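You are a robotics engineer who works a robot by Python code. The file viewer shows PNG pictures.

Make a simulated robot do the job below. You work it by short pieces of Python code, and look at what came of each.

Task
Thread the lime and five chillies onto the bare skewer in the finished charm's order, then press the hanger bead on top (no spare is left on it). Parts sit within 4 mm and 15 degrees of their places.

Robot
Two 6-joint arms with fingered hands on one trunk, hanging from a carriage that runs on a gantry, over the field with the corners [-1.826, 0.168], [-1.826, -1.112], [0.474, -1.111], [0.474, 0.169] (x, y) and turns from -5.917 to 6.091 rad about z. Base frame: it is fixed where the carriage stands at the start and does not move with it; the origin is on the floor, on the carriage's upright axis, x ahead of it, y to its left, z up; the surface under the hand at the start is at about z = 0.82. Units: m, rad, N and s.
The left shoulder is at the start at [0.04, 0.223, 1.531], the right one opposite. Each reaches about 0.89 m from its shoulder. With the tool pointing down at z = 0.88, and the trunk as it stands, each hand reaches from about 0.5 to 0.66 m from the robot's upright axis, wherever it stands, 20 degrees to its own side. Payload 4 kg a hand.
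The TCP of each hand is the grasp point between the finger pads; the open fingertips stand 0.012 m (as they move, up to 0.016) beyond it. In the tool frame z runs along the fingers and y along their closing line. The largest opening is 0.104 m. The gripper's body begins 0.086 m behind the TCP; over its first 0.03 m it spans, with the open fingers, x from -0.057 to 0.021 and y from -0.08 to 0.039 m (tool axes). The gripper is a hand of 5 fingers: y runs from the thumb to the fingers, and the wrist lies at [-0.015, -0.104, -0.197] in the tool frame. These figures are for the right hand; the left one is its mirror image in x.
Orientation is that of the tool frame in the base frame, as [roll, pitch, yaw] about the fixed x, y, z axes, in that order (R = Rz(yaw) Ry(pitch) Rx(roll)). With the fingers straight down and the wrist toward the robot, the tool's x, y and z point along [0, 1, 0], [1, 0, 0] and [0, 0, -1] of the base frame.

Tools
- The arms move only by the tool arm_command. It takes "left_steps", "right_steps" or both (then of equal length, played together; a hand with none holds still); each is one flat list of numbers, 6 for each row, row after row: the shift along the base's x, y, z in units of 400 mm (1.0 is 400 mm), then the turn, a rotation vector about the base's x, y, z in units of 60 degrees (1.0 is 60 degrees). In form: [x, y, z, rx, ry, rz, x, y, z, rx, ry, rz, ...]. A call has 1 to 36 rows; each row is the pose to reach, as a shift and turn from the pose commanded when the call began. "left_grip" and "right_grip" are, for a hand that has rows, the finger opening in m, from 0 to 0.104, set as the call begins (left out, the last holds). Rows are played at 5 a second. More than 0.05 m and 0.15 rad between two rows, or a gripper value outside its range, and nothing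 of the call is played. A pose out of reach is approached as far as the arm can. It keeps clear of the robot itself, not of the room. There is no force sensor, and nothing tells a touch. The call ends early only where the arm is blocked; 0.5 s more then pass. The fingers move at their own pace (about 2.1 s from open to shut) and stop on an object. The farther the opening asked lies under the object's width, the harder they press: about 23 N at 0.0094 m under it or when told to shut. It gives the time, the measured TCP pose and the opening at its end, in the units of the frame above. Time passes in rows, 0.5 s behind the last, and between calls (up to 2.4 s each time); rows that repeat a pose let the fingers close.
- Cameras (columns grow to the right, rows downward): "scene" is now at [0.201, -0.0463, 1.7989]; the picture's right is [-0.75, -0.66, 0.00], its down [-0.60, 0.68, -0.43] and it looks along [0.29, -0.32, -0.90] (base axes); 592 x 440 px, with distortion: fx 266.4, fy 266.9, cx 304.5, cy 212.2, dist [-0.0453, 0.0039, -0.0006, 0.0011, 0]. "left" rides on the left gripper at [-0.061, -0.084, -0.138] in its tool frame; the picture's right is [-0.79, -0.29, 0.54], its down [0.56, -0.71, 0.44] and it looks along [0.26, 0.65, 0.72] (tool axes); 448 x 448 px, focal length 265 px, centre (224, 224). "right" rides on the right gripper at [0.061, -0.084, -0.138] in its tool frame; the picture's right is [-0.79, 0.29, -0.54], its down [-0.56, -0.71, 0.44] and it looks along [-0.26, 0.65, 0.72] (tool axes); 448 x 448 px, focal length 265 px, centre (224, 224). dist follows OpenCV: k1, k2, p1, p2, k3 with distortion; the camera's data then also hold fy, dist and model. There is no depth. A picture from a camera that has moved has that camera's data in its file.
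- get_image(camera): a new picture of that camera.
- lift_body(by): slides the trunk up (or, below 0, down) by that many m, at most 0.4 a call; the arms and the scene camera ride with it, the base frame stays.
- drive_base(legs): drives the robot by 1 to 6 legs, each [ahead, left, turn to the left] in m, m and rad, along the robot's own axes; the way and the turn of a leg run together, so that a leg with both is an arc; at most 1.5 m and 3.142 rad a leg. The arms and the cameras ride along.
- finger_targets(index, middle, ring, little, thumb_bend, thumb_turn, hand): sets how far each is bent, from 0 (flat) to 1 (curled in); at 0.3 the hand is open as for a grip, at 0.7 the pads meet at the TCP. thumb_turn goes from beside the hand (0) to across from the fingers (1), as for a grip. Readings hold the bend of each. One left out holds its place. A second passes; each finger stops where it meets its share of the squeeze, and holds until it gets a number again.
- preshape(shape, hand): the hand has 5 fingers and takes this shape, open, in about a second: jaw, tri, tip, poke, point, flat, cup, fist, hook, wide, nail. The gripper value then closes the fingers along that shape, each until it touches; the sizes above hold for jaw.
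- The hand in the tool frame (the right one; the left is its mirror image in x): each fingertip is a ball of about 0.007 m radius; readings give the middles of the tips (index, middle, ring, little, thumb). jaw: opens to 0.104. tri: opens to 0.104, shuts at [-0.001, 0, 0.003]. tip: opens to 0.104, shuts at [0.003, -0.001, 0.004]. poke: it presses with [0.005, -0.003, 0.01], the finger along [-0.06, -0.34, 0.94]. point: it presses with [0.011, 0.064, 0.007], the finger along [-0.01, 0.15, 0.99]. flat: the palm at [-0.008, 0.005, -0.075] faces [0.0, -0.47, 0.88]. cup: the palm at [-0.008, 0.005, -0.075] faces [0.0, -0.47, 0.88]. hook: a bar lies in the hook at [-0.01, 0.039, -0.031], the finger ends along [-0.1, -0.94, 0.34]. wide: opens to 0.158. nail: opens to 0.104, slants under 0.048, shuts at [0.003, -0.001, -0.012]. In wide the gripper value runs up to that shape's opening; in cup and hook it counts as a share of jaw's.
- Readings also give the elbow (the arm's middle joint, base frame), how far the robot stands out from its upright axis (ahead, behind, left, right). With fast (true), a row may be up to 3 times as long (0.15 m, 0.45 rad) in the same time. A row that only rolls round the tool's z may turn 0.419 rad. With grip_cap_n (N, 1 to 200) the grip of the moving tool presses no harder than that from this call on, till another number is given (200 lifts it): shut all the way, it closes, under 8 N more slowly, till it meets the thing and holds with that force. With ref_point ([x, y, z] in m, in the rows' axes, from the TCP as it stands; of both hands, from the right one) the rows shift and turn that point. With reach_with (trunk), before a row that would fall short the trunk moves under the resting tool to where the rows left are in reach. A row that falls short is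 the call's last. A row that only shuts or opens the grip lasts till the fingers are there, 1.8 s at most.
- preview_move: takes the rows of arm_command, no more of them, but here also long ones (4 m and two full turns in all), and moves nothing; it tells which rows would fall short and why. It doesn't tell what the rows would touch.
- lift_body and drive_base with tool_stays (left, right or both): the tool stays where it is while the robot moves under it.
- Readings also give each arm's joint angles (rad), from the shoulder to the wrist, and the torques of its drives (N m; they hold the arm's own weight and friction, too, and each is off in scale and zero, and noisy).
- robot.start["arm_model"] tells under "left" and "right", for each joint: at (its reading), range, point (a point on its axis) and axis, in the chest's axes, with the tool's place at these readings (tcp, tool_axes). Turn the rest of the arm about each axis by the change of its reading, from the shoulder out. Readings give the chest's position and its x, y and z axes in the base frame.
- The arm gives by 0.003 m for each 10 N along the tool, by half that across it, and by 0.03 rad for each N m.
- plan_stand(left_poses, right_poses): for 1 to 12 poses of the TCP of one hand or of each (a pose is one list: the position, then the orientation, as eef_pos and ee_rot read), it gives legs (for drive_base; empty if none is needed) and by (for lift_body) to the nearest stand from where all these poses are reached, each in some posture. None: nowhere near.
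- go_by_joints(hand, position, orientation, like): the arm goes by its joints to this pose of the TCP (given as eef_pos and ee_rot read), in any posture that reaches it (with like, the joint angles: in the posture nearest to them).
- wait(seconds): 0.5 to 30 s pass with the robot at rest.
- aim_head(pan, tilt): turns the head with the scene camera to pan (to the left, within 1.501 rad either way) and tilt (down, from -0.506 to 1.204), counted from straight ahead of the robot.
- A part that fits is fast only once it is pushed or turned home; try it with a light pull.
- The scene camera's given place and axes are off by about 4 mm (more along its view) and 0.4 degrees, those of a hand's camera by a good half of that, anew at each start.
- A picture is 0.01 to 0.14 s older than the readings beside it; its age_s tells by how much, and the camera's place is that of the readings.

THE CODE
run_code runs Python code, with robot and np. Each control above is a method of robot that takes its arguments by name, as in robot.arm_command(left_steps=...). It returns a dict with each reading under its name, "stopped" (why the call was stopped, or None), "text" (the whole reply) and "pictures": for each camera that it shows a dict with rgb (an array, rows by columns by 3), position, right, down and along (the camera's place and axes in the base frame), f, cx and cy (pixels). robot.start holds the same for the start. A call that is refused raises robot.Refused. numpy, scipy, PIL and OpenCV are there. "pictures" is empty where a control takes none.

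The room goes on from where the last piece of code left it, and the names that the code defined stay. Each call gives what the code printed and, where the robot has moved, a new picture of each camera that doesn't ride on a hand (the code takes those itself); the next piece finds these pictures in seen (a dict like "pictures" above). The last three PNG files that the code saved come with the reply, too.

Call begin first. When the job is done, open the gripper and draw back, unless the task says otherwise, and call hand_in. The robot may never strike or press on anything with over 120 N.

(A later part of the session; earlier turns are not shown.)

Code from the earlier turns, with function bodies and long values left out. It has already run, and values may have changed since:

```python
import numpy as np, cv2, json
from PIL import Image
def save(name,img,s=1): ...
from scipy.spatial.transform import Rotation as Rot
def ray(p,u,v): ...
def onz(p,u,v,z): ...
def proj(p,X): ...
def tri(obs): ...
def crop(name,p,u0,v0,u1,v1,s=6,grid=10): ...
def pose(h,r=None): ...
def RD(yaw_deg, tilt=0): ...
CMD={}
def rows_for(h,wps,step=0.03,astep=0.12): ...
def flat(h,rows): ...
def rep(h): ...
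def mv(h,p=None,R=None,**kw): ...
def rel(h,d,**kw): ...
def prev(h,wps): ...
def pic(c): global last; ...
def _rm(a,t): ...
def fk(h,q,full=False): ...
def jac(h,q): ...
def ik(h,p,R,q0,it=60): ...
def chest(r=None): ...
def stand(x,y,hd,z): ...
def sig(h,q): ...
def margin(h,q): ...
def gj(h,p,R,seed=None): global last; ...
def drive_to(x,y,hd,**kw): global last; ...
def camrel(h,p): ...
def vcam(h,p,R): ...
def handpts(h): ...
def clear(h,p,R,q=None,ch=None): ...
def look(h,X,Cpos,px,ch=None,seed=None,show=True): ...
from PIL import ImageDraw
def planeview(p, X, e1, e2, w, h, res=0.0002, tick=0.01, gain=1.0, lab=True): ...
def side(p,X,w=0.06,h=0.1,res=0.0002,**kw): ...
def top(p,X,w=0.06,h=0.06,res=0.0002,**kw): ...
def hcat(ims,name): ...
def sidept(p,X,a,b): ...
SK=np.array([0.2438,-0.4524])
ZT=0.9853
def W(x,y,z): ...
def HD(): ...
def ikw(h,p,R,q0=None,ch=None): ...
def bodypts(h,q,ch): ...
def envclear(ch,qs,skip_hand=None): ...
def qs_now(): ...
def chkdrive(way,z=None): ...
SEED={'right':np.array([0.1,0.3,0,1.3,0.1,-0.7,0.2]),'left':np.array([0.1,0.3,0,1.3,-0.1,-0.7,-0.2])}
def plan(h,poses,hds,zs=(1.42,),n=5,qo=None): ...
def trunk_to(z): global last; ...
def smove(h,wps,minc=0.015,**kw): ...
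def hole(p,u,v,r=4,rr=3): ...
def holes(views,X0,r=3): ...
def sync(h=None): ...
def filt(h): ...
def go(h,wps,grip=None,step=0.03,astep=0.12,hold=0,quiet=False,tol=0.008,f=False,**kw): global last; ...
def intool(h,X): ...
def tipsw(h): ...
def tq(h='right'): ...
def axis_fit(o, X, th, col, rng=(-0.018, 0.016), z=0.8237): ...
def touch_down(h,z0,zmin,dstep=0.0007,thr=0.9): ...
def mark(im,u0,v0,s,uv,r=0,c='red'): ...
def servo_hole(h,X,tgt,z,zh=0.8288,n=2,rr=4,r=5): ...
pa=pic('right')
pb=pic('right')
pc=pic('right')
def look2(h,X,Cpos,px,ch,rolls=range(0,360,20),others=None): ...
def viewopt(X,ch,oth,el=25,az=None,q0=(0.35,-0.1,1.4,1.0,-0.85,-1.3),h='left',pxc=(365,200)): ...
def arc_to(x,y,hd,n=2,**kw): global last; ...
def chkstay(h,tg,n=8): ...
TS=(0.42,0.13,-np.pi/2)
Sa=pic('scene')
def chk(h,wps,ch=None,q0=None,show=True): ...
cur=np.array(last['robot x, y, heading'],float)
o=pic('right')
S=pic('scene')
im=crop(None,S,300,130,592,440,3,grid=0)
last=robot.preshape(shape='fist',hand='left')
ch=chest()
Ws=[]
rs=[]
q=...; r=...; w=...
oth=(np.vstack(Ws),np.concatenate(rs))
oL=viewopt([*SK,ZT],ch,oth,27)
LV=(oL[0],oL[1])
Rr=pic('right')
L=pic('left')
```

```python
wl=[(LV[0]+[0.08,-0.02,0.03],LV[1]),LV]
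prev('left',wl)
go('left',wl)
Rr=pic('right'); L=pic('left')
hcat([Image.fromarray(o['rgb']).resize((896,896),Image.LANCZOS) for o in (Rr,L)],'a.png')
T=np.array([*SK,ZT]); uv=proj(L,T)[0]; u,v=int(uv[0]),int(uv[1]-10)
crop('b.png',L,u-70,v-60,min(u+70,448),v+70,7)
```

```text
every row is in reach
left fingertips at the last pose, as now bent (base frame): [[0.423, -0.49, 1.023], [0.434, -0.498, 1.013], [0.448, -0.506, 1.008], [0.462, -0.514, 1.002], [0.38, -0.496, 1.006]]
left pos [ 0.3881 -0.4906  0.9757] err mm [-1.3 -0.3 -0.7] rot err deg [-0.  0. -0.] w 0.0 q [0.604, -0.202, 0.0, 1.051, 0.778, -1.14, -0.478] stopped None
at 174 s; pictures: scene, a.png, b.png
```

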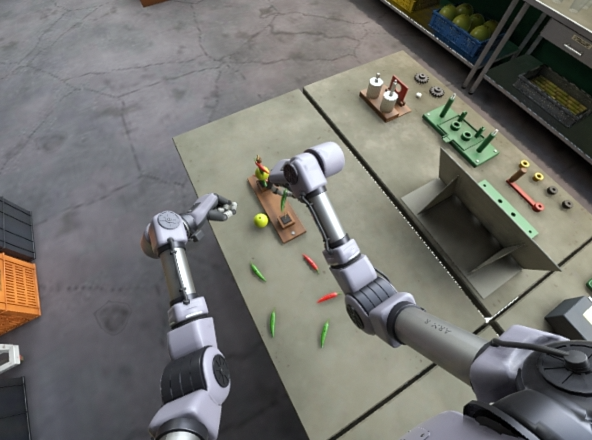

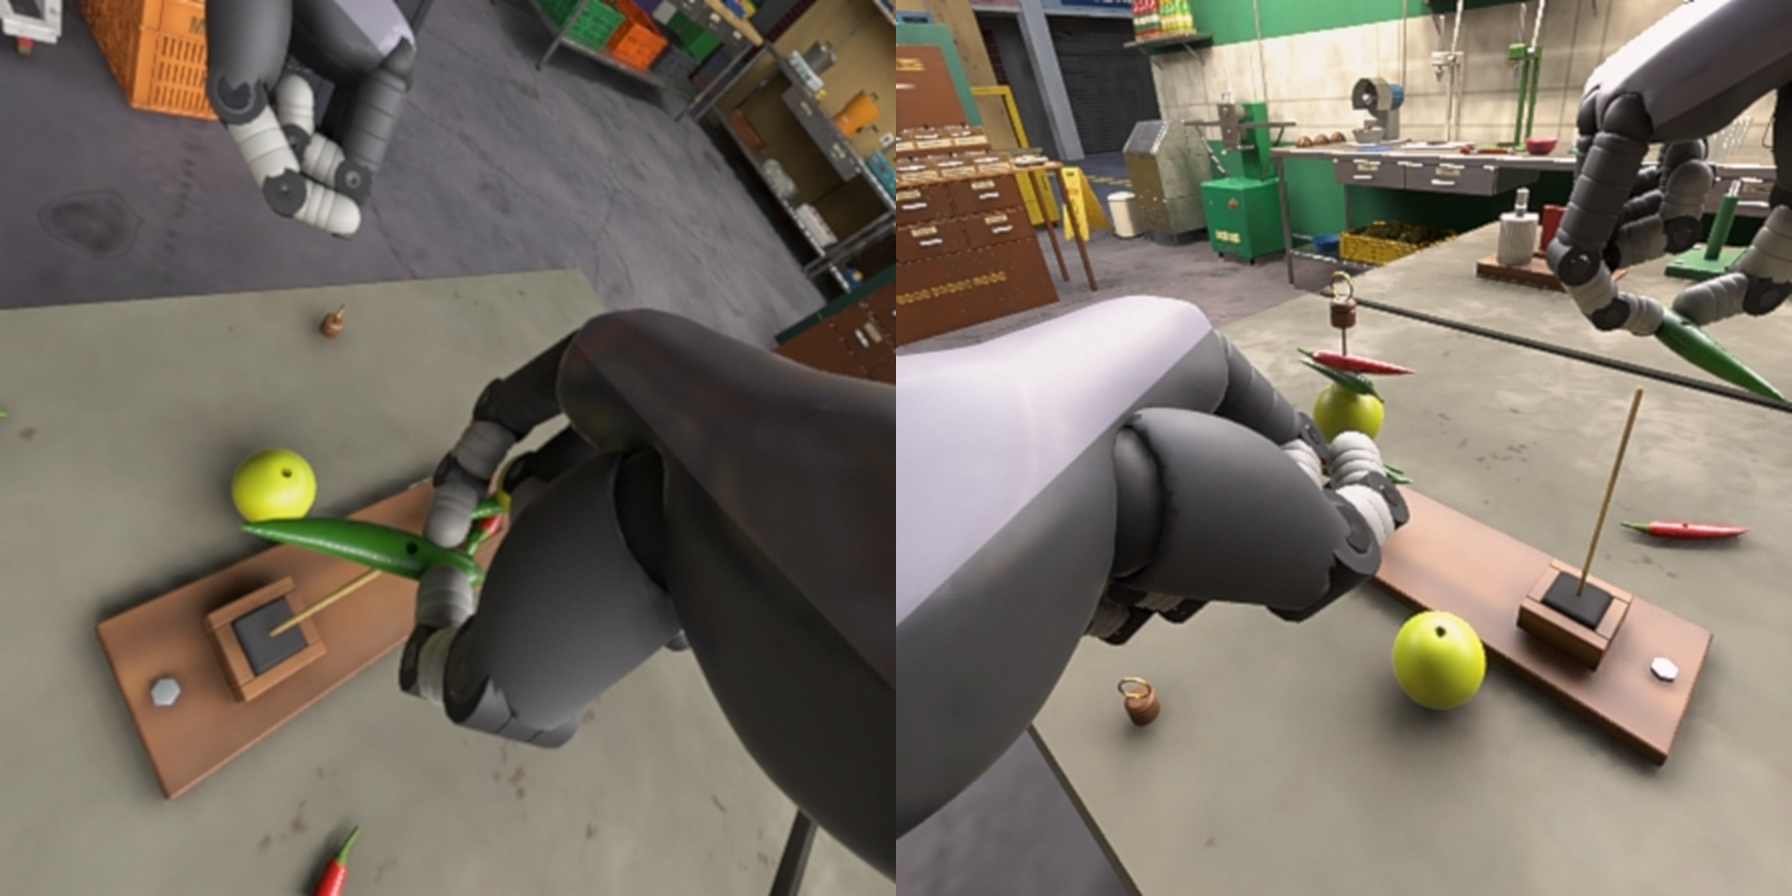

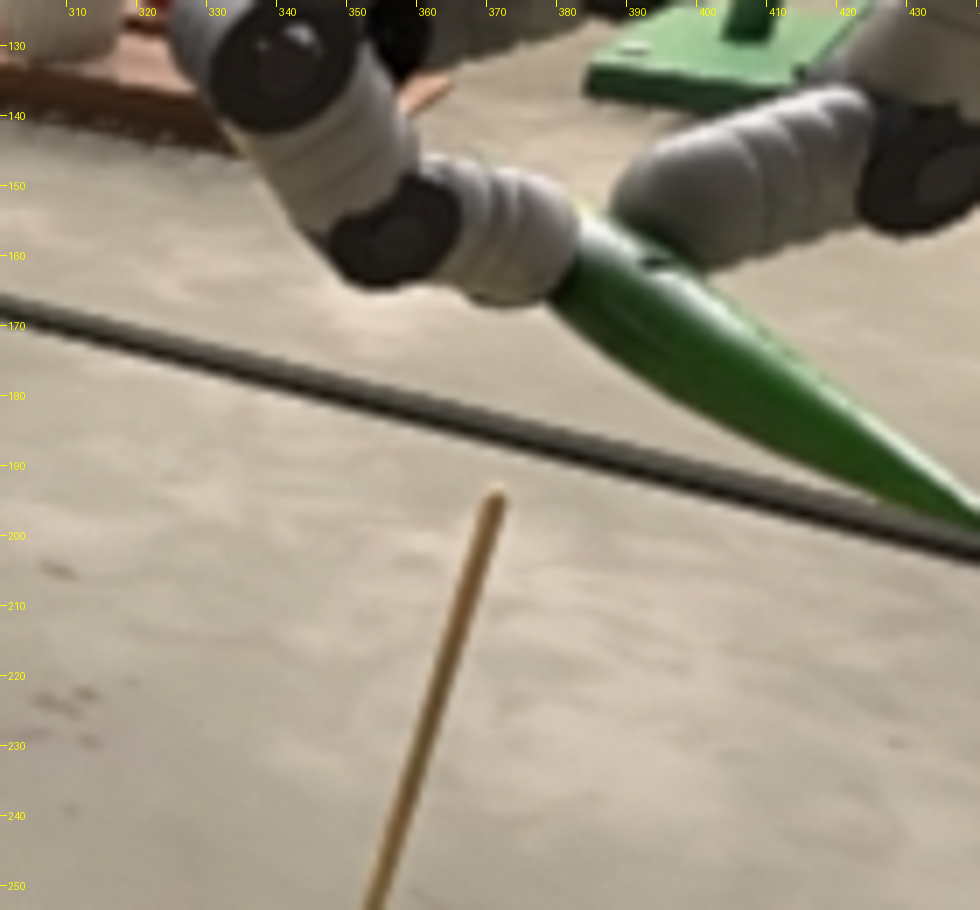

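```python
hcat([crop(None,Rr,112,250,250,330,7),crop(None,L,368,140,448,215,8)],'a.png')
def rollpx(o,uv,ang,col='g'):
    # offset of the hole from the body's centre line, across the body, in px; ang: body direction in the picture
    im=o['rgb'].astype(np.float32); s=(im[...,1]-(im[...,0]+im[...,2])/2) if col=='g' else (im[...,0]-(im[...,1]+im[...,2])/2)
    s=s/(im.sum(2)/3+20); a=np.array([np.cos(np.radians(ang)),np.sin(np.radians(ang))]); n=np.array([-a[1],a[0]]); t=np.arange(-22,22,0.1); out=[]
    for k in (-16,-13,-10,-7,-4):
        P_=np.array(uv)+k*a+t[:,None]*n; v=cv2.remap(s,P_[:,0].astype(np.float32)[None],P_[:,1].astype(np.float32)[None],cv2.INTER_LINEAR)[0]
        idx=np.where(v>0.3)[0]; out.append((k,t[idx[0]],t[idx[-1]]))
    out=np.array(out); lo=np.polyval(np.polyfit(out[:,0],out[:,1],1),0); hi=np.polyval(np.polyfit(out[:,0],out[:,2],1),0)
    return np.round([lo,hi,(lo+hi)/(hi-lo),np.degrees(np.arcsin((lo+hi)/(hi-lo)))],2)
print('table',rollpx(pa,(212.8,265.4),22),'gripped',rollpx(pb,(211.4,269.7),18),'lifted',rollpx(pc,(207.3,273.4),15))
hr=hole(Rr,206,274,rr=4); print(hr,'now',rollpx(Rr,hr,14))
```

```text
table [-5.64 16.33  0.49 29.11] gripped [-6.47 16.1   0.43 25.24] lifted [-6.91 14.71  0.36 21.15]
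(205.68224196494563, 273.9798811409959) now [-7.19 13.66  0.31 18.07]
at 174 s; pictures: a.png
```

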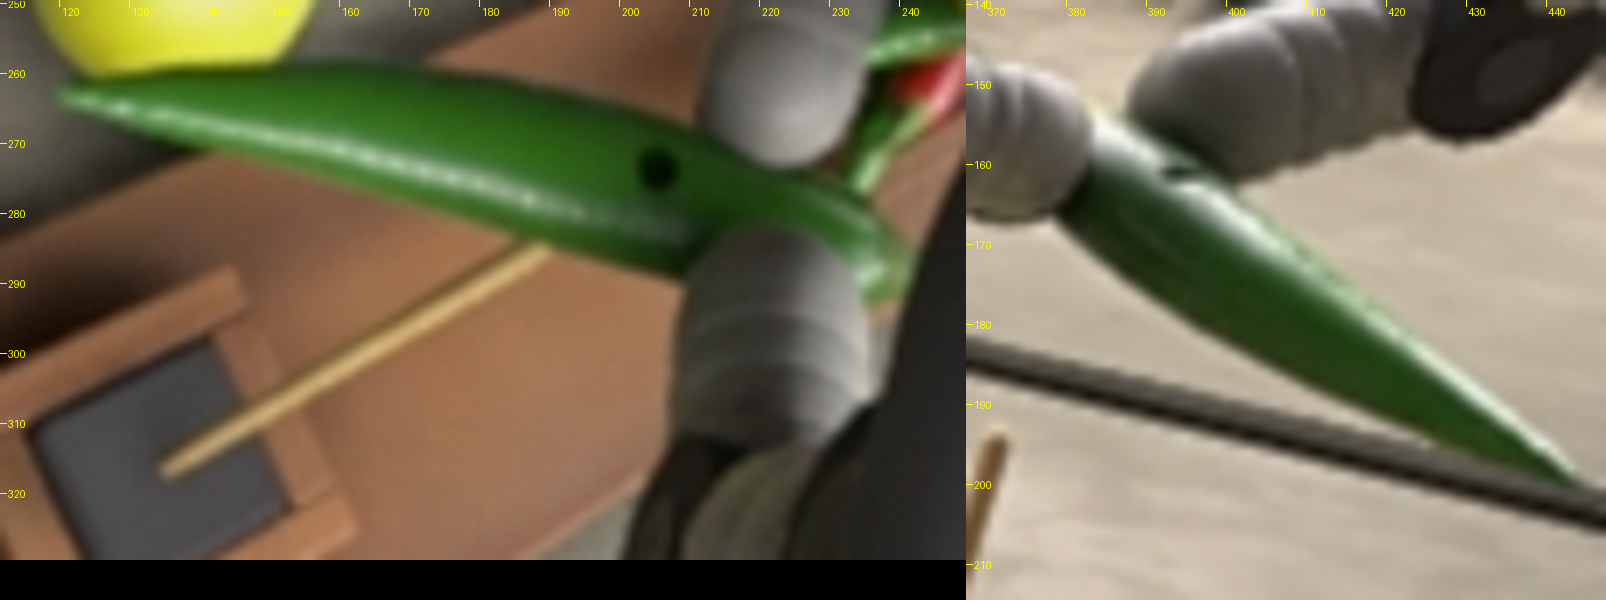

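```python
def chilli_pose(Rr,L,hr,hl,tr,tl,ang_app):
    H,e1=tri([(Rr,*hr),(L,*hl)]); T,e2=tri([(Rr,*tr),(L,*tl)])
    # tip lies 46 mm along the axis, about 5.5 mm under the hole's top
    d=T-H; pitch=np.degrees(np.arcsin(d[2]/np.linalg.norm(d)))+np.degrees(np.arctan(5.5/46)); yaw=np.degrees(np.arctan2(d[1],d[0]))
    ax=Rot.from_euler('yz',[-pitch,yaw-6],degrees=True).apply([1,0,0])
    v=Rr['position']-H; v-=ax*(v@ax); v/=np.linalg.norm(v); up=np.array([0,0,1.])-ax*ax[2]; up/=np.linalg.norm(up)
    s=np.cross(up,ax); va=np.degrees(np.arctan2(v@s,v@up)); roll=va-np.sign(va)*ang_app
    n=up*np.cos(np.radians(roll))+s*np.sin(np.radians(roll))
    print('hole',H,e1,'tip',T,e2,'len',round(np.linalg.norm(d)*1000,1),'pitch %.1f yaw %.1f view %.1f roll %.1f'%(pitch,yaw,va,roll),'axis',n)
    return H,n
H,n=chilli_pose(Rr,L,hr,(394.0,161.0),(119.5,263),(446,202),18.1)
print('in tool',intool('right',H),tipsw('right')[[0,4]])
print('skewer base',tri([(Rr,134.5,317),(L,342,298)]))
crop('a.png',L,320,185,400,310,7)
```

```text
hole [ 0.242  -0.4435  1.0159] [1.3, 1.3] tip [ 0.2684 -0.404   1.0058] [0.0, 0.0] len 48.6 pitch -5.2 yaw 56.2 view 24.3 roll 6.2 axis [-0.0257  0.1387  0.99  ]
in tool [ 0.0117 -0.0072 -0.01  ] [[ 0.2464 -0.458   1.0175]
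 [ 0.2284 -0.4447  1.0187]]
skewer base (array([ 0.2418, -0.4516,  0.8505]), [0.3, 0.3])
at 174 s; pictures: a.png
```

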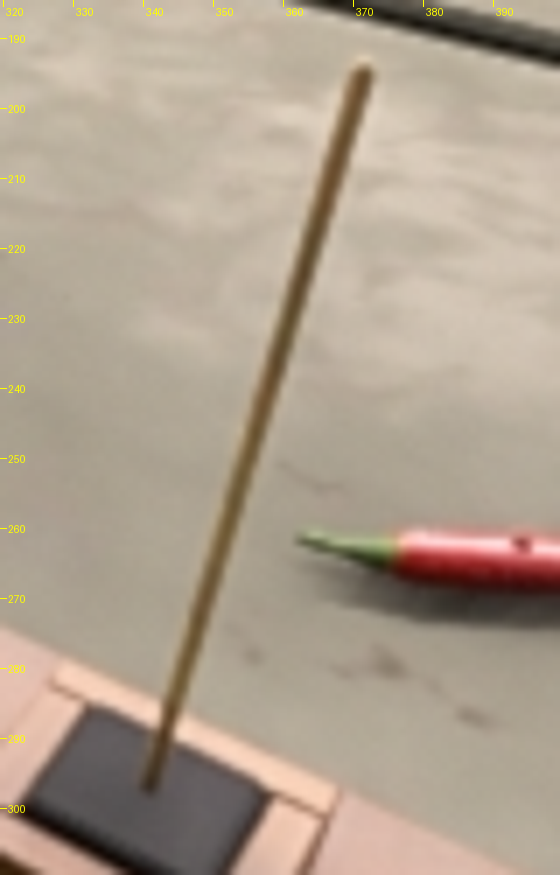

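```python
def skline(o,z0,z1,xy=None,w=7,show=False):
    # fit the skewer's centre line in picture o between heights z0 and z1; returns point and direction (px)
    xy=SK if xy is None else xy
    A,B=proj(o,[[*xy,z0],[*xy,z1]]); im=o['rgb'].astype(np.float32)
    for it,ww in enumerate((w+3,5)):
        a=(B-A)/np.linalg.norm(B-A); n=np.array([-a[1],a[0]]); t=np.arange(-ww,ww+.01,0.25); S_=np.arange(0,np.linalg.norm(B-A),1.0)
        P_=A+S_[:,None,None]*a+t[None,:,None]*n
        v=cv2.remap(im,P_[...,0].astype(np.float32),P_[...,1].astype(np.float32),cv2.INTER_LINEAR)
        k=len(t); bg=v[:,:4].mean(1)[:,None]+(v[:,-4:].mean(1)-v[:,:4].mean(1))[:,None]*np.linspace(0,1,k)[None,:,None]
        d=np.linalg.norm(v-bg,axis=2); pk=d.max(1,keepdims=True); wt=np.clip(np.minimum(d,0.6*pk)-0.25*pk,0,None)
        c=(wt*t).sum(1)/wt.sum(1); g=np.linalg.norm(v[:,:4].mean(1)-v[:,-4:].mean(1),axis=1)<0.5*pk[:,0]
        for _ in range(4):
            kf=np.polyfit(S_[g],c[g],1); r=c-np.polyval(kf,S_); g&=np.abs(r)<max(0.3,2*np.std(r[g]))
        A,B=A+n*kf[1],B+n*np.polyval(kf,np.linalg.norm(B-A))
    if show: print('   line',A,B,'n',g.sum(),'of',len(g),'rms',np.std(r[g]).round(2))
    return A,B
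def skplane(o,A,B):
    c,d1=ray(o,*A); d2=ray(o,*B)[1]; n=np.cross(d1,d2); return c,n/np.linalg.norm(n)
def offset(obs,H):
    # obs: (picture, line A,B, pixel of the point); xy shift of the point from the skewer's line
    M=[];b=[]
    for o,(A,B),uv in obs:
        c,n=skplane(o,A,B); d=ray(o,*uv)[1]; X=c+d*np.linalg.norm(H-c); M.append(n[:2]); b.append(n@(X-c))
    return np.linalg.solve(np.array(M),np.array(b))
def turn_about(h,Pt,rv):
    p,R=CMD[h]; dR=Rot.from_rotvec(rv); pm=pose(h)[0]; r=pm-Pt
    return p+(dR.apply(r)-r),dR*R
def draw(o,line,pts,c,s=8,w=32):
    u0,v0=int(c[0])-w,int(c[1])-w; im=crop(None,o,u0,v0,u0+2*w,v0+2*w,s); d=ImageDraw.Draw(im)
    A,B=line; a=B-A
    for k in np.arange(-1,3,0.04):
        P_=(A+a*k-[u0,v0]+.5)*s; d.ellipse([P_[0]-1,P_[1]-1,P_[0]+1,P_[1]+1],fill='blue')
    for uv in pts: mark(im,u0,v0,s,uv)
    return im
rv=np.cross(n,[0,0,1.]); p,R=turn_about('right',H,rv)
mv('right',p+[0.001,-0.006,-0.006],R,step=0.01,astep=0.04,hold=2)
Rr=pic('right'); L=pic('left')
lr=skline(Rr,0.86,0.955,show=True); ll=skline(L,0.91,0.98,show=True)
hr=hole(Rr,206,274,rr=4); print(hr,rollpx(Rr,hr,14))
hl0=proj(L,H+[0.001,-0.006,-0.006])[0]
hcat([draw(Rr,lr,[hr],hr,8,45),draw(L,ll,[hl0],hl0+[10,15],8,45)],'a.png')
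```

```text
right pos [ 0.2367 -0.462   0.9969] err mm [ 0.2 -1.1 -0.6] rot err deg [-0.   0.4 -0.3] w 0.005 q [0.541, -0.091, 0.0, 1.428, 0.236, -1.559, -0.52] stopped None
   line [152.604  304.3689] [182.6853 288.9379] n 34 of 34 rms 0.2
   line [352.8577 259.6706] [370.9039 199.6254] n 63 of 63 rms 0.05
(205.70364774188369, 274.0001890045236) [-6.81 13.81  0.34 19.84]
at 175 s; pictures: scene, a.png
```

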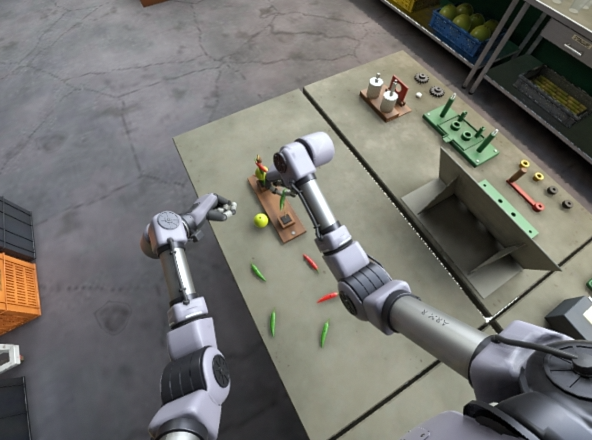

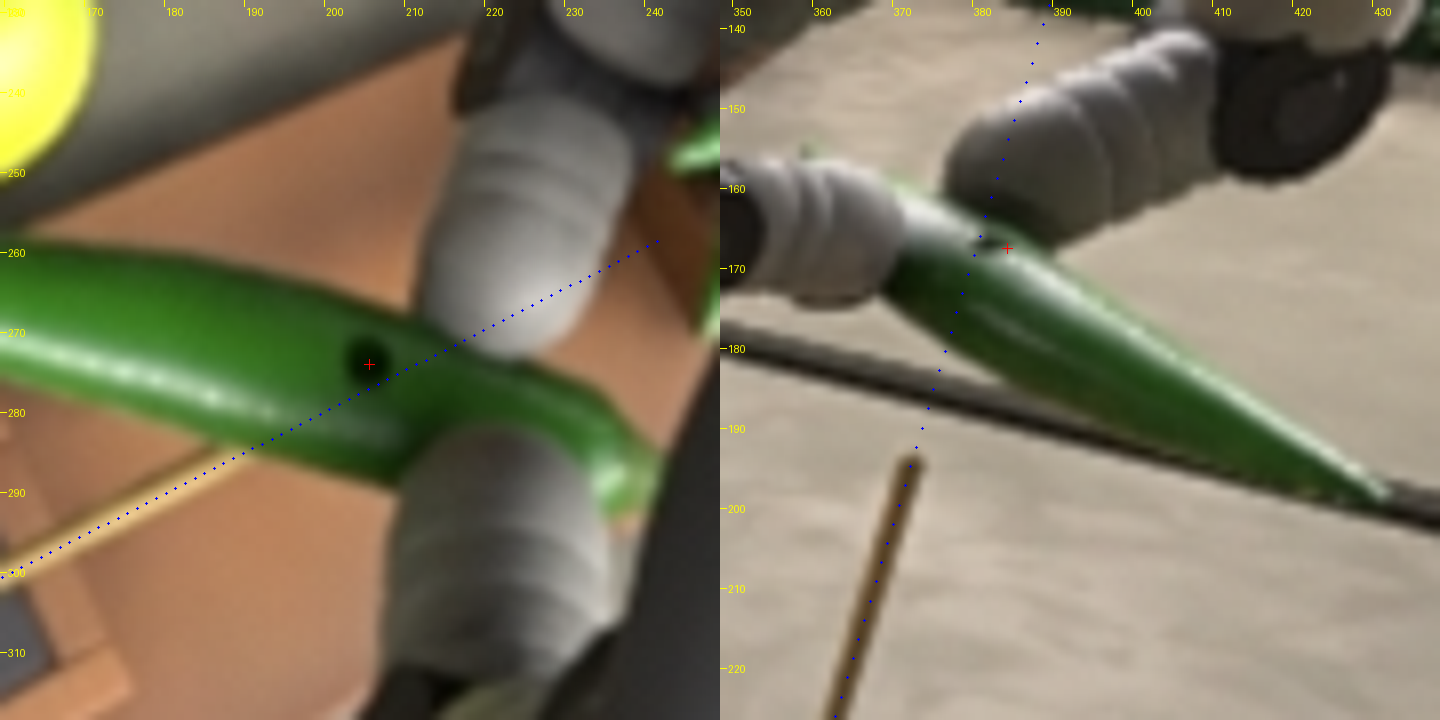

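```python
def skline(o,z0,z1,xy=None,w=7,show=False,mode='d',vp=False):
    xy=SK if xy is None else xy
    A,B=proj(o,[[*xy,z0],[*xy,z1]]); im=o['rgb'].astype(np.float32)
    if mode=='gr':
        b=cv2.GaussianBlur(im,(0,0),0.5); im=np.repeat((b[...,1]/(b[...,0]+1))[...,None],3,2)*100
    VP=proj(o,o['position']+[0,0,-1])[0]
    for it,ww in enumerate((w+3,6)):
        a=(B-A)/np.linalg.norm(B-A); n=np.array([-a[1],a[0]]); t=np.arange(-ww,ww+.01,0.25); S_=np.arange(0,np.linalg.norm(B-A),1.0)
        P_=A+S_[:,None,None]*a+t[None,:,None]*n
        v=cv2.remap(im,P_[...,0].astype(np.float32),P_[...,1].astype(np.float32),cv2.INTER_LINEAR)
        k=len(t); bg=v[:,:5].mean(1)[:,None]+(v[:,-5:].mean(1)-v[:,:5].mean(1))[:,None]*np.linspace(0,1,k)[None,:,None]
        d=np.linalg.norm(v-bg,axis=2); pk=d.max(1,keepdims=True); wt=np.clip(np.minimum(d,0.6*pk)-0.25*pk,0,None)
        c=(wt*t).sum(1)/wt.sum(1); g=np.linalg.norm(v[:,:5].mean(1)-v[:,-5:].mean(1),axis=1)<0.5*pk[:,0]
        if vp:
            sv=(VP-A)@a; cv_=(VP-A)@n; sl=(c-cv_)/(S_-sv); m=np.median(sl[g]); kf=np.array([m,cv_-m*sv]); r=c-np.polyval(kf,S_); g&=np.abs(r)<0.6
            m=np.mean(sl[g]); kf=np.array([m,cv_-m*sv])
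        else:
            for _ in range(4):
                kf=np.polyfit(S_[g],c[g],1); r=c-np.polyval(kf,S_); g&=np.abs(r)<max(0.3,2*np.std(r[g]))
        A,B=A+n*kf[1],B+n*np.polyval(kf,np.linalg.norm(B-A))
    if show: print('   line',A,B,'n',g.sum(),'of',len(g),'rms',np.std(r[g]).round(2))
    return A,B
def hole_l(o,u,v,r=3):
    g=o['rgb'].astype(np.float32).mean(2); up=cv2.resize(g,None,fx=4,fy=4,interpolation=cv2.INTER_CUBIC)
    u0,v0=int((u+.5)*4),int((v+.5)*4); R_=r*4; sub=up[v0-R_-24:v0+R_+25,u0-R_-24:u0+R_+25]
    bh=cv2.morphologyEx(sub,cv2.MORPH_BLACKHAT,cv2.getStructuringElement(cv2.MORPH_ELLIPSE,(21,21)))
    win=bh[24:-24,24:-24]; j,i=np.unravel_index(win.argmax(),win.shape); j+=24;i+=24
    w_=np.clip(bh[j-10:j+11,i-14:i+15]-0.4*bh[j,i],0,None); yy,xx=np.mgrid[-10:11,-14:15]
    return float((u0-R_-24+i+(w_*xx).sum()/w_.sum()+.5)/4-.5),float((v0-R_-24+j+(w_*yy).sum()/w_.sum()+.5)/4-.5)
ST={}
def measure(name='a.png',zr=(0.90,0.955),hl=None):
    Rr=pic('right'); L=pic('left')
    lr=skline(Rr,*zr,mode='gr',vp=True); ll=skline(L,*ST.get('zl',(0.92,0.975)))
    hr=hole(Rr,*ST['hr'],rr=4); p,R=pose('right')
    if hl is None: hl=hole_l(L,*(proj(L,p+R.apply(ST['Ht']))[0]+ST['dl']))
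    H,e=tri([(Rr,*hr),(L,*hl)]); ST.update(hr=hr,Ht=intool('right',H),dl=np.array(hl)-proj(L,H)[0],H=H,Rr=Rr,L=L,lr=lr,ll=ll,hl=hl)
    off=offset([(Rr,lr,hr),(L,ll,hl)],H)
    print('hr',np.round(hr,1),'hl',np.round(hl,1),'H',H,'off mm',np.round(off*1000,2),'tcp',p,'w',last['right_width'],'tq',tq()[[2,4]])
    if name: hcat([draw(Rr,lr,[hr],hr,10,36),draw(L,ll,[hl],np.array(hl)+[0,12],10,36)],name)
    return off
for m in ('d','gr'):
    for vp in (False,True): skline(Rr,0.90,0.955,mode=m,vp=vp,show=True)
ST['hr']=hr
off=measure(None,hl=hole_l(L,382.3,167))
rel('right',[-off[0],-off[1],-0.005],quiet=True,hold=2); off=measure(None)
rel('right',[-off[0],-off[1],-0.005],quiet=True,hold=2); off=measure()
```

```text
line [163.087  299.3423] [182.5235 288.6599] n 23 of 23 rms 0.21
   line [162.9612 299.1003] [182.7031 288.9908] n 21 of 23 rms 0.25
   line [162.8828 298.9579] [182.619  288.8394] n 23 of 23 rms 0.08
   line [162.8881 298.9682] [182.6136 288.829 ] n 23 of 23 rms 0.08
hr [205.7 274. ] hl [381.8 167.2] H [ 0.2441 -0.4497  1.0095] off mm [1.51 1.12] tcp [ 0.2367 -0.462   0.9969] w 0.005 tq [7.64 0.61]
hr [205.8 273.9] hl [380.2 172.9] H [ 0.2426 -0.4489  1.0041] off mm [0.14 0.63] tcp [ 0.2362 -0.4606  0.9919] w 0.005 tq [7.75 0.67]
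hr [205.7 273.9] hl [378.9 177.6] H [ 0.2427 -0.4495  1.0003] off mm [0.06 0.87] tcp [ 0.2376 -0.462   0.99  ] w 0.005 tq [7.63 0.5 ]
at 177 s; pictures: scene, a.png
```

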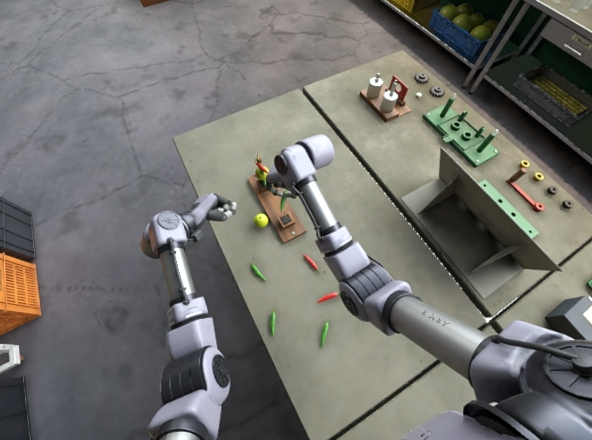

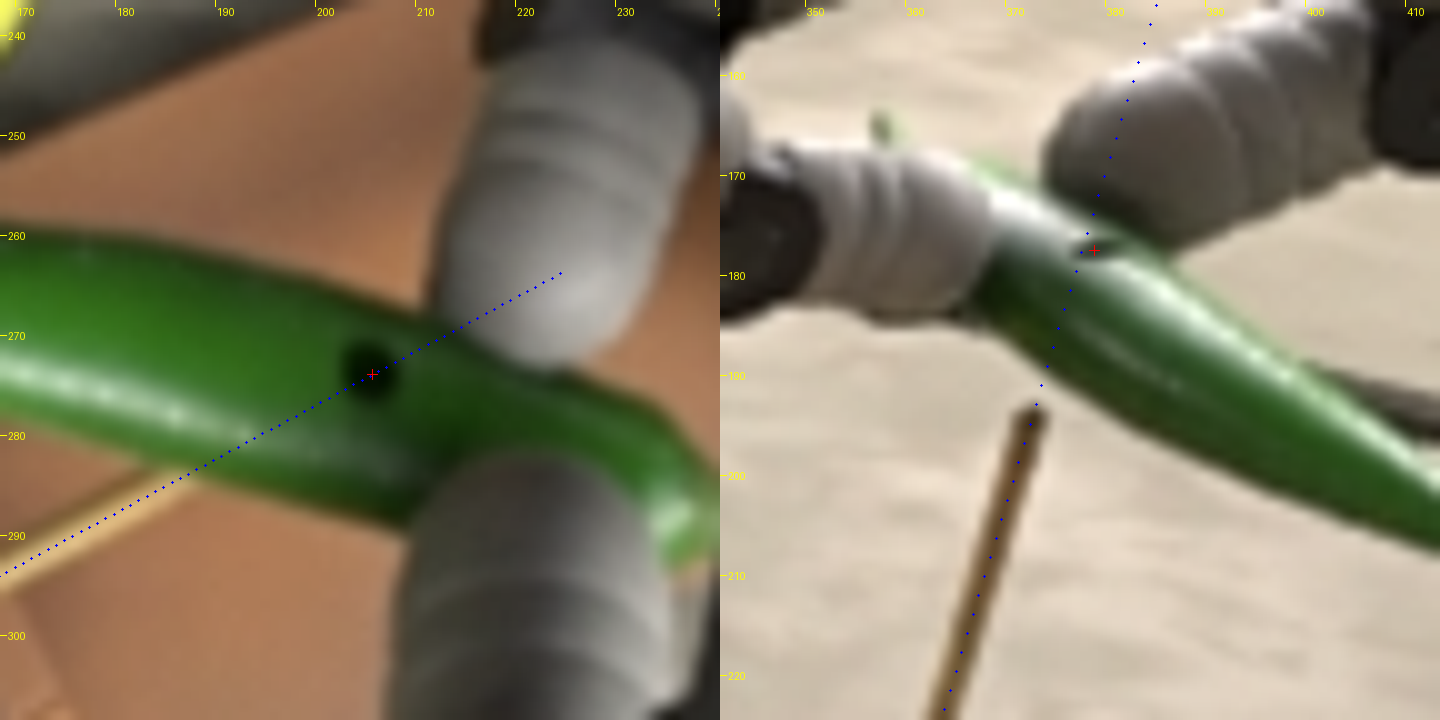

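```python
for dz in (-0.002,-0.0015,-0.0015):
    rel('right',[-off[0],-off[1],dz],quiet=True,hold=2); off=measure()
```

```text
hr [205.7 274. ] hl [377.5 179.5] H [ 0.242  -0.4501  0.998 ] off mm [-0.59  0.11] tcp [ 0.2346 -0.4605  0.9873] w 0.005 tq [7.64 0.57]
hr [205.7 273.9] hl [375.6 181.7] H [ 0.2418 -0.4509  0.9956] off mm [ 0.24 -0.62] tcp [ 0.237  -0.4614  0.9848] w 0.005 tq [7.73 0.6 ]
hr [205.7 273.9] hl [376.1 184.7] H [ 0.2424 -0.4495  0.9932] off mm [ 1.11 -0.19] tcp [ 0.2374 -0.4611  0.9823] w 0.005 tq [7.31 0.58]
at 179 s; pictures: scene, a.png
```

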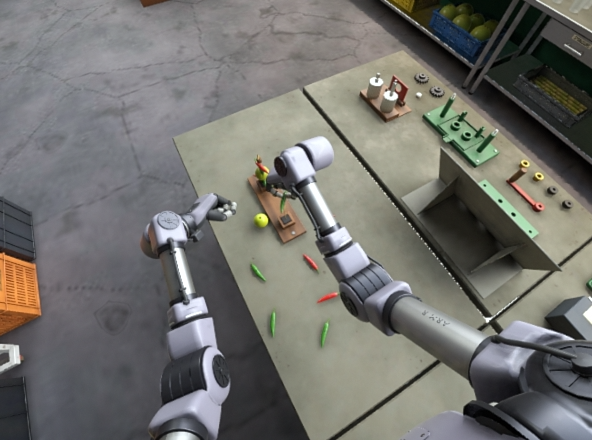

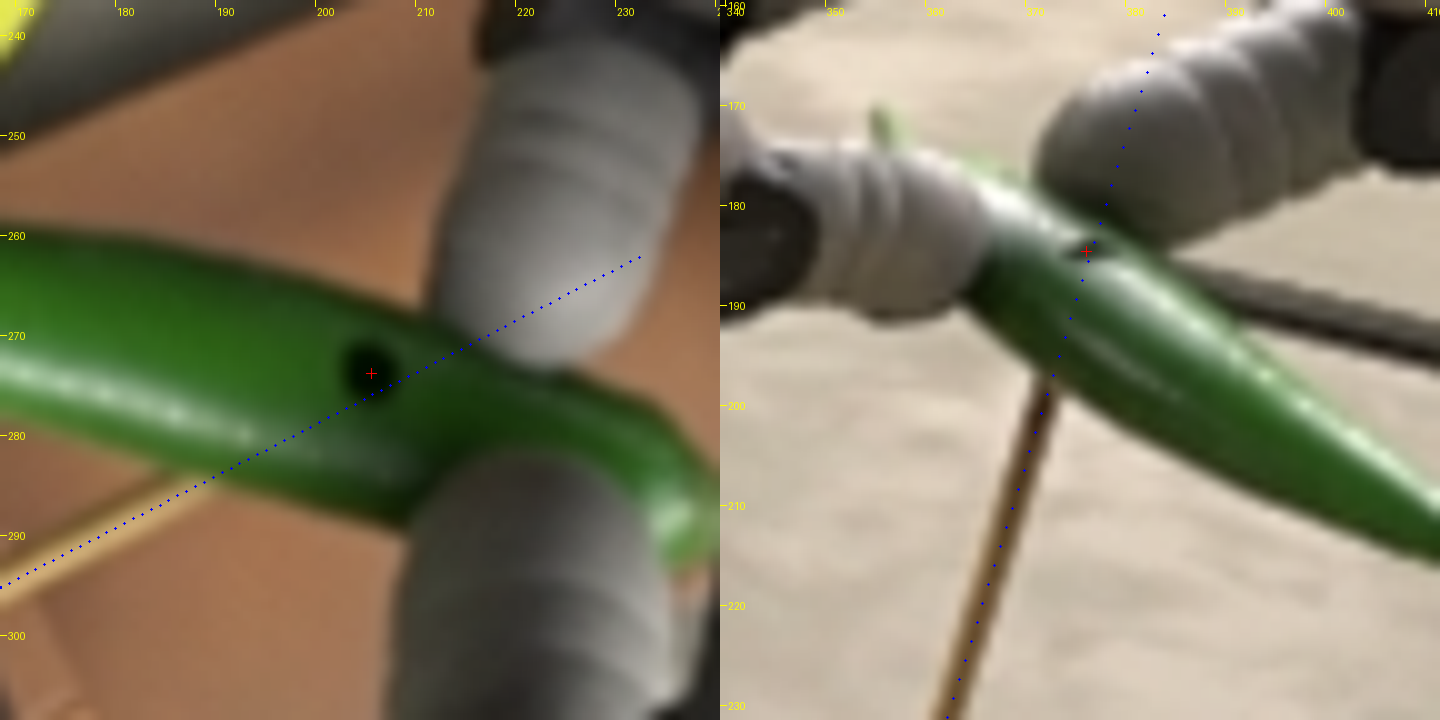

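```python
def shift(o0,o1,box):
    u0,v0,u1,v1=box
    def f(o):
        im=o['rgb'].astype(np.float32); s=np.abs(im[...,1]-(im[...,0]+im[...,2])/2) if ST.get('col','g')=='g' else np.clip(im[...,0]-2*im[...,1],0,None)
        if ST.get('col','g')=='g': s=np.clip(im[...,1]-np.maximum(im[...,0],im[...,2]),0,None)
        return np.clip(s/(im.sum(2)/3+20),0,0.3)
    a=f(o0)[v0:v1,u0:u1]; b=f(o1)[v0:v1,u0:u1]; yy,xx=np.mgrid[v0:v1,u0:u1]
    return np.round([(b*xx).sum()/b.sum()-(a*xx).sum()/a.sum(),(b*yy).sum()/b.sum()-(a*yy).sum()/a.sum()],2)
ref=ST['Rr']; hr0=np.array(ST['hr'])
for dz in (0,-0.001,-0.001,-0.001,-0.0015,-0.0015):
    rel('right',[-0.6*off[0],-0.6*off[1],dz],quiet=True,hold=2); off=measure()
    sh=shift(ref,ST['Rr'],(110,245,150,285)); print('   tip shift',sh)
    if np.linalg.norm(np.array(ST['hr'])-hr0)>0.8 or np.linalg.norm(sh)>1.5: break
```

```text
hr [205.7 273.9] hl [377.  184.6] H [ 0.2424 -0.449   0.9936] off mm [ 0.86 -0.39] tcp [ 0.2363 -0.461   0.9829] w 0.005 tq [7.15 0.58]
   tip shift [-0.04 -0.02]
hr [205.7 273.9] hl [376.6 185.7] H [ 0.2429 -0.4485  0.9925] off mm [ 0.82 -0.37] tcp [ 0.2363 -0.462   0.9819] w 0.005 tq [7.48 0.58]
   tip shift [ 0.15 -0.01]
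hr [205.7 273.9] hl [376.6 186.3] H [ 0.2407 -0.4497  0.9915] off mm [-0.1  -0.67] tcp [ 0.2343 -0.4616  0.9796] w 0.005 tq [7.72 0.55]
   tip shift [0.15 0.02]
hr [205.7 274.1] hl [376.9 188.5] H [ 0.2399 -0.4492  0.9893] off mm [-0.47 -0.84] tcp [ 0.2336 -0.4606  0.9786] w 0.005 tq [7.47 0.52]
   tip shift [ 0.14 -0.03]
hr [205.9 273.8] hl [376.6 190.3] H [ 0.241  -0.4485  0.9881] off mm [ 0.23 -0.23] tcp [ 0.2346 -0.46    0.9764] w 0.005 tq [7.52 0.53]
   tip shift [ 0.13 -0.  ]
hr [205.8 273.1] hl [377.6 191.2] H [ 0.2408 -0.4475  0.9872] off mm [0.46 0.02] tcp [ 0.2348 -0.4608  0.9754] w 0.005 tq [7.53 0.55]
   tip shift [ 0.29 -0.05]
at 183 s; pictures: scene, a.png
```

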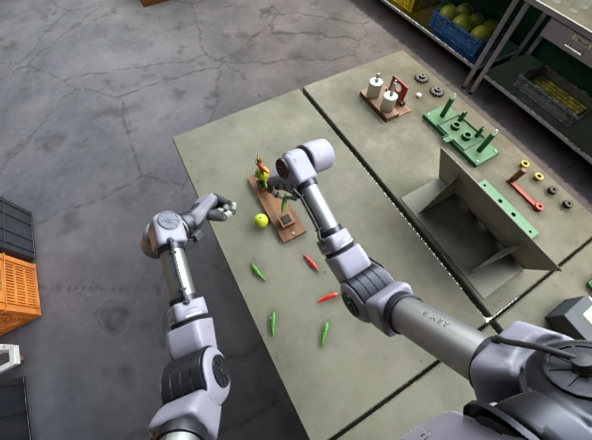

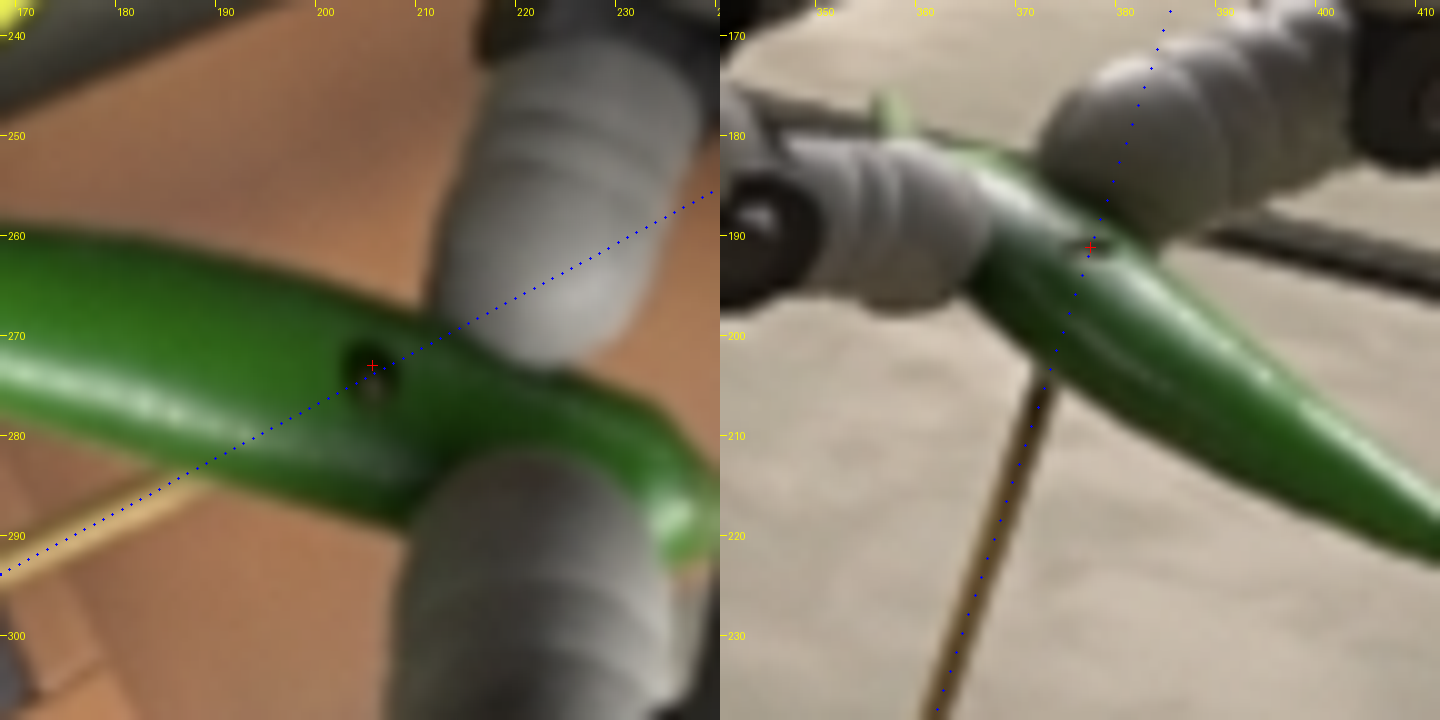

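```python
def lean(L,line):
    c,n=skplane(L,*line); return np.degrees(np.arcsin(n[2]))
print('free',ll,lean(L,ll),L['position']); print('now',ST['ll'],lean(ST['L'],ST['ll']),ST['L']['position'])
print('right free',lean(Rr,skline(Rr,0.88,0.955,mode='gr')),'now',lean(ST['Rr'],skline(ST['Rr'],0.88,0.95,mode='gr')))
hcat([crop(None,o,325,180,395,310,6) for o in (L,ST['L'])],'b.png')
```

```text
free (array([352.8577, 259.6706]), array([370.9039, 199.6254])) -0.0001533151733961835 [ 0.4768 -0.4082  1.0987]
now (array([357.2288, 252.4802]), array([372.9367, 205.3656])) -0.9885046254736378 [ 0.4762 -0.407   1.0985]
right free -0.2288764927723219 now -1.1255600983043055
at 183 s; pictures: b.png
```

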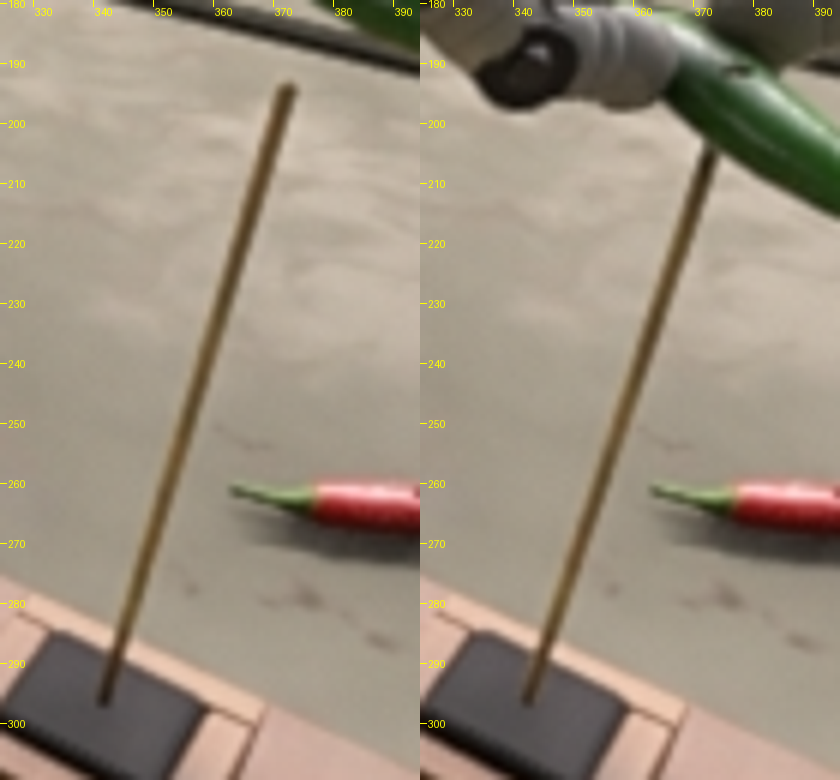

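```python
LL0=ll
def status(name='a.png',zl=(0.865,0.90)):
    Rr=pic('right'); L=pic('left')
    try: ln=np.round([lean(L,skline(L,*zl))],2)
    except Exception as e: ln=None
    print('tcp',pose('right')[0],'w',last['right_width'],'tq',tq()[[2,4]],'tip shift',shift(ref,Rr,ST.get('box',(110,245,150,285))),'lean L',ln)
    if name: hcat([crop(None,Rr,110,200,280,350,5),crop(None,L,300,150,448,320,5)],name)
    return Rr,L
rel('right',[0.0012,-0.002,-0.003],quiet=True,hold=2); status(zl=(0.865,0.96))
rel('right',[0,0,-0.005],quiet=True,hold=2); status(zl=(0.865,0.955))
rel('right',[0,0,-0.005],quiet=True,hold=2); _=status(zl=(0.865,0.95))
```

```text
tcp [ 0.2354 -0.4618  0.9736] w 0.0054 tq [7.42 0.62] tip shift [ 0.36 -1.79] lean L [-0.08]
tcp [ 0.2358 -0.4624  0.9675] w 0.0054 tq [7.8 0.6] tip shift [ 0.41 -1.79] lean L [-0.05]
tcp [ 0.2351 -0.4629  0.9647] w 0.0054 tq [7.85 0.52] tip shift [ 0.51 -1.83] lean L [-0.08]
at 185 s; pictures: scene, a.png
```

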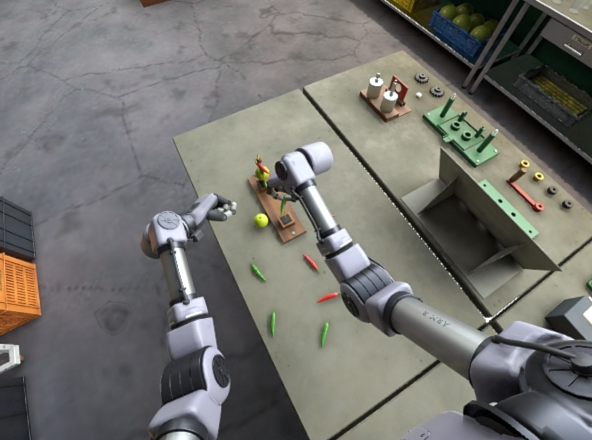

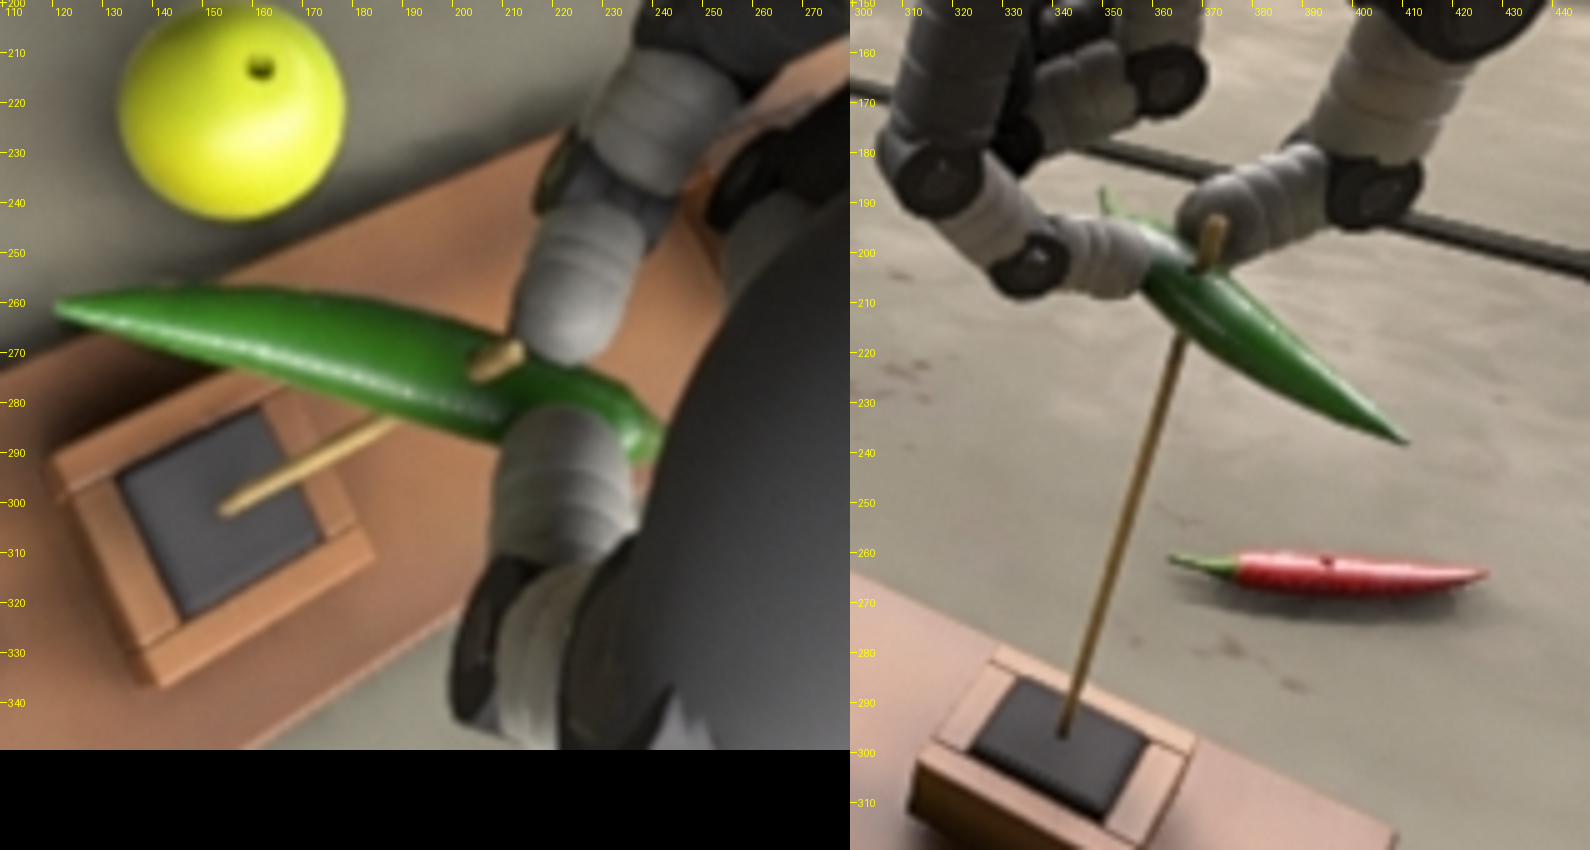

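```python
rel('right',[0,0,-0.013],quiet=True,hold=1,step=0.005); status(zl=(0.865,0.935))
rel('right',[0,0,-0.012],quiet=True,hold=1,step=0.005); status('b.png',zl=(0.865,0.92))
mv('right',grip=0.03,hold=6,grip_cap_n=200); _=status(zl=(0.88,0.92))
```

```text
tcp [ 0.2365 -0.4635  0.9495] w 0.0054 tq [7.8  0.59] tip shift [ 0.51 -1.84] lean L [0.14]
tcp [ 0.2346 -0.4632  0.9383] w 0.0054 tq [7.78 0.51] tip shift [ 0.34 -1.87] lean L [-0.33]
right pos [ 0.2346 -0.4631  0.9383] err mm [-0.3  0.3 -0.2] rot err deg [-0.1  0.3 -0.3] w 0.0297 q [0.513, -0.079, 0.0, 1.283, 0.253, -1.389, -0.567] stopped None
tcp [ 0.2346 -0.4631  0.9383] w 0.0297 tq [7.55 0.56] tip shift [4.74 0.33] lean L [-0.05]
at 190 s; pictures: scene, b.png, a.png
```

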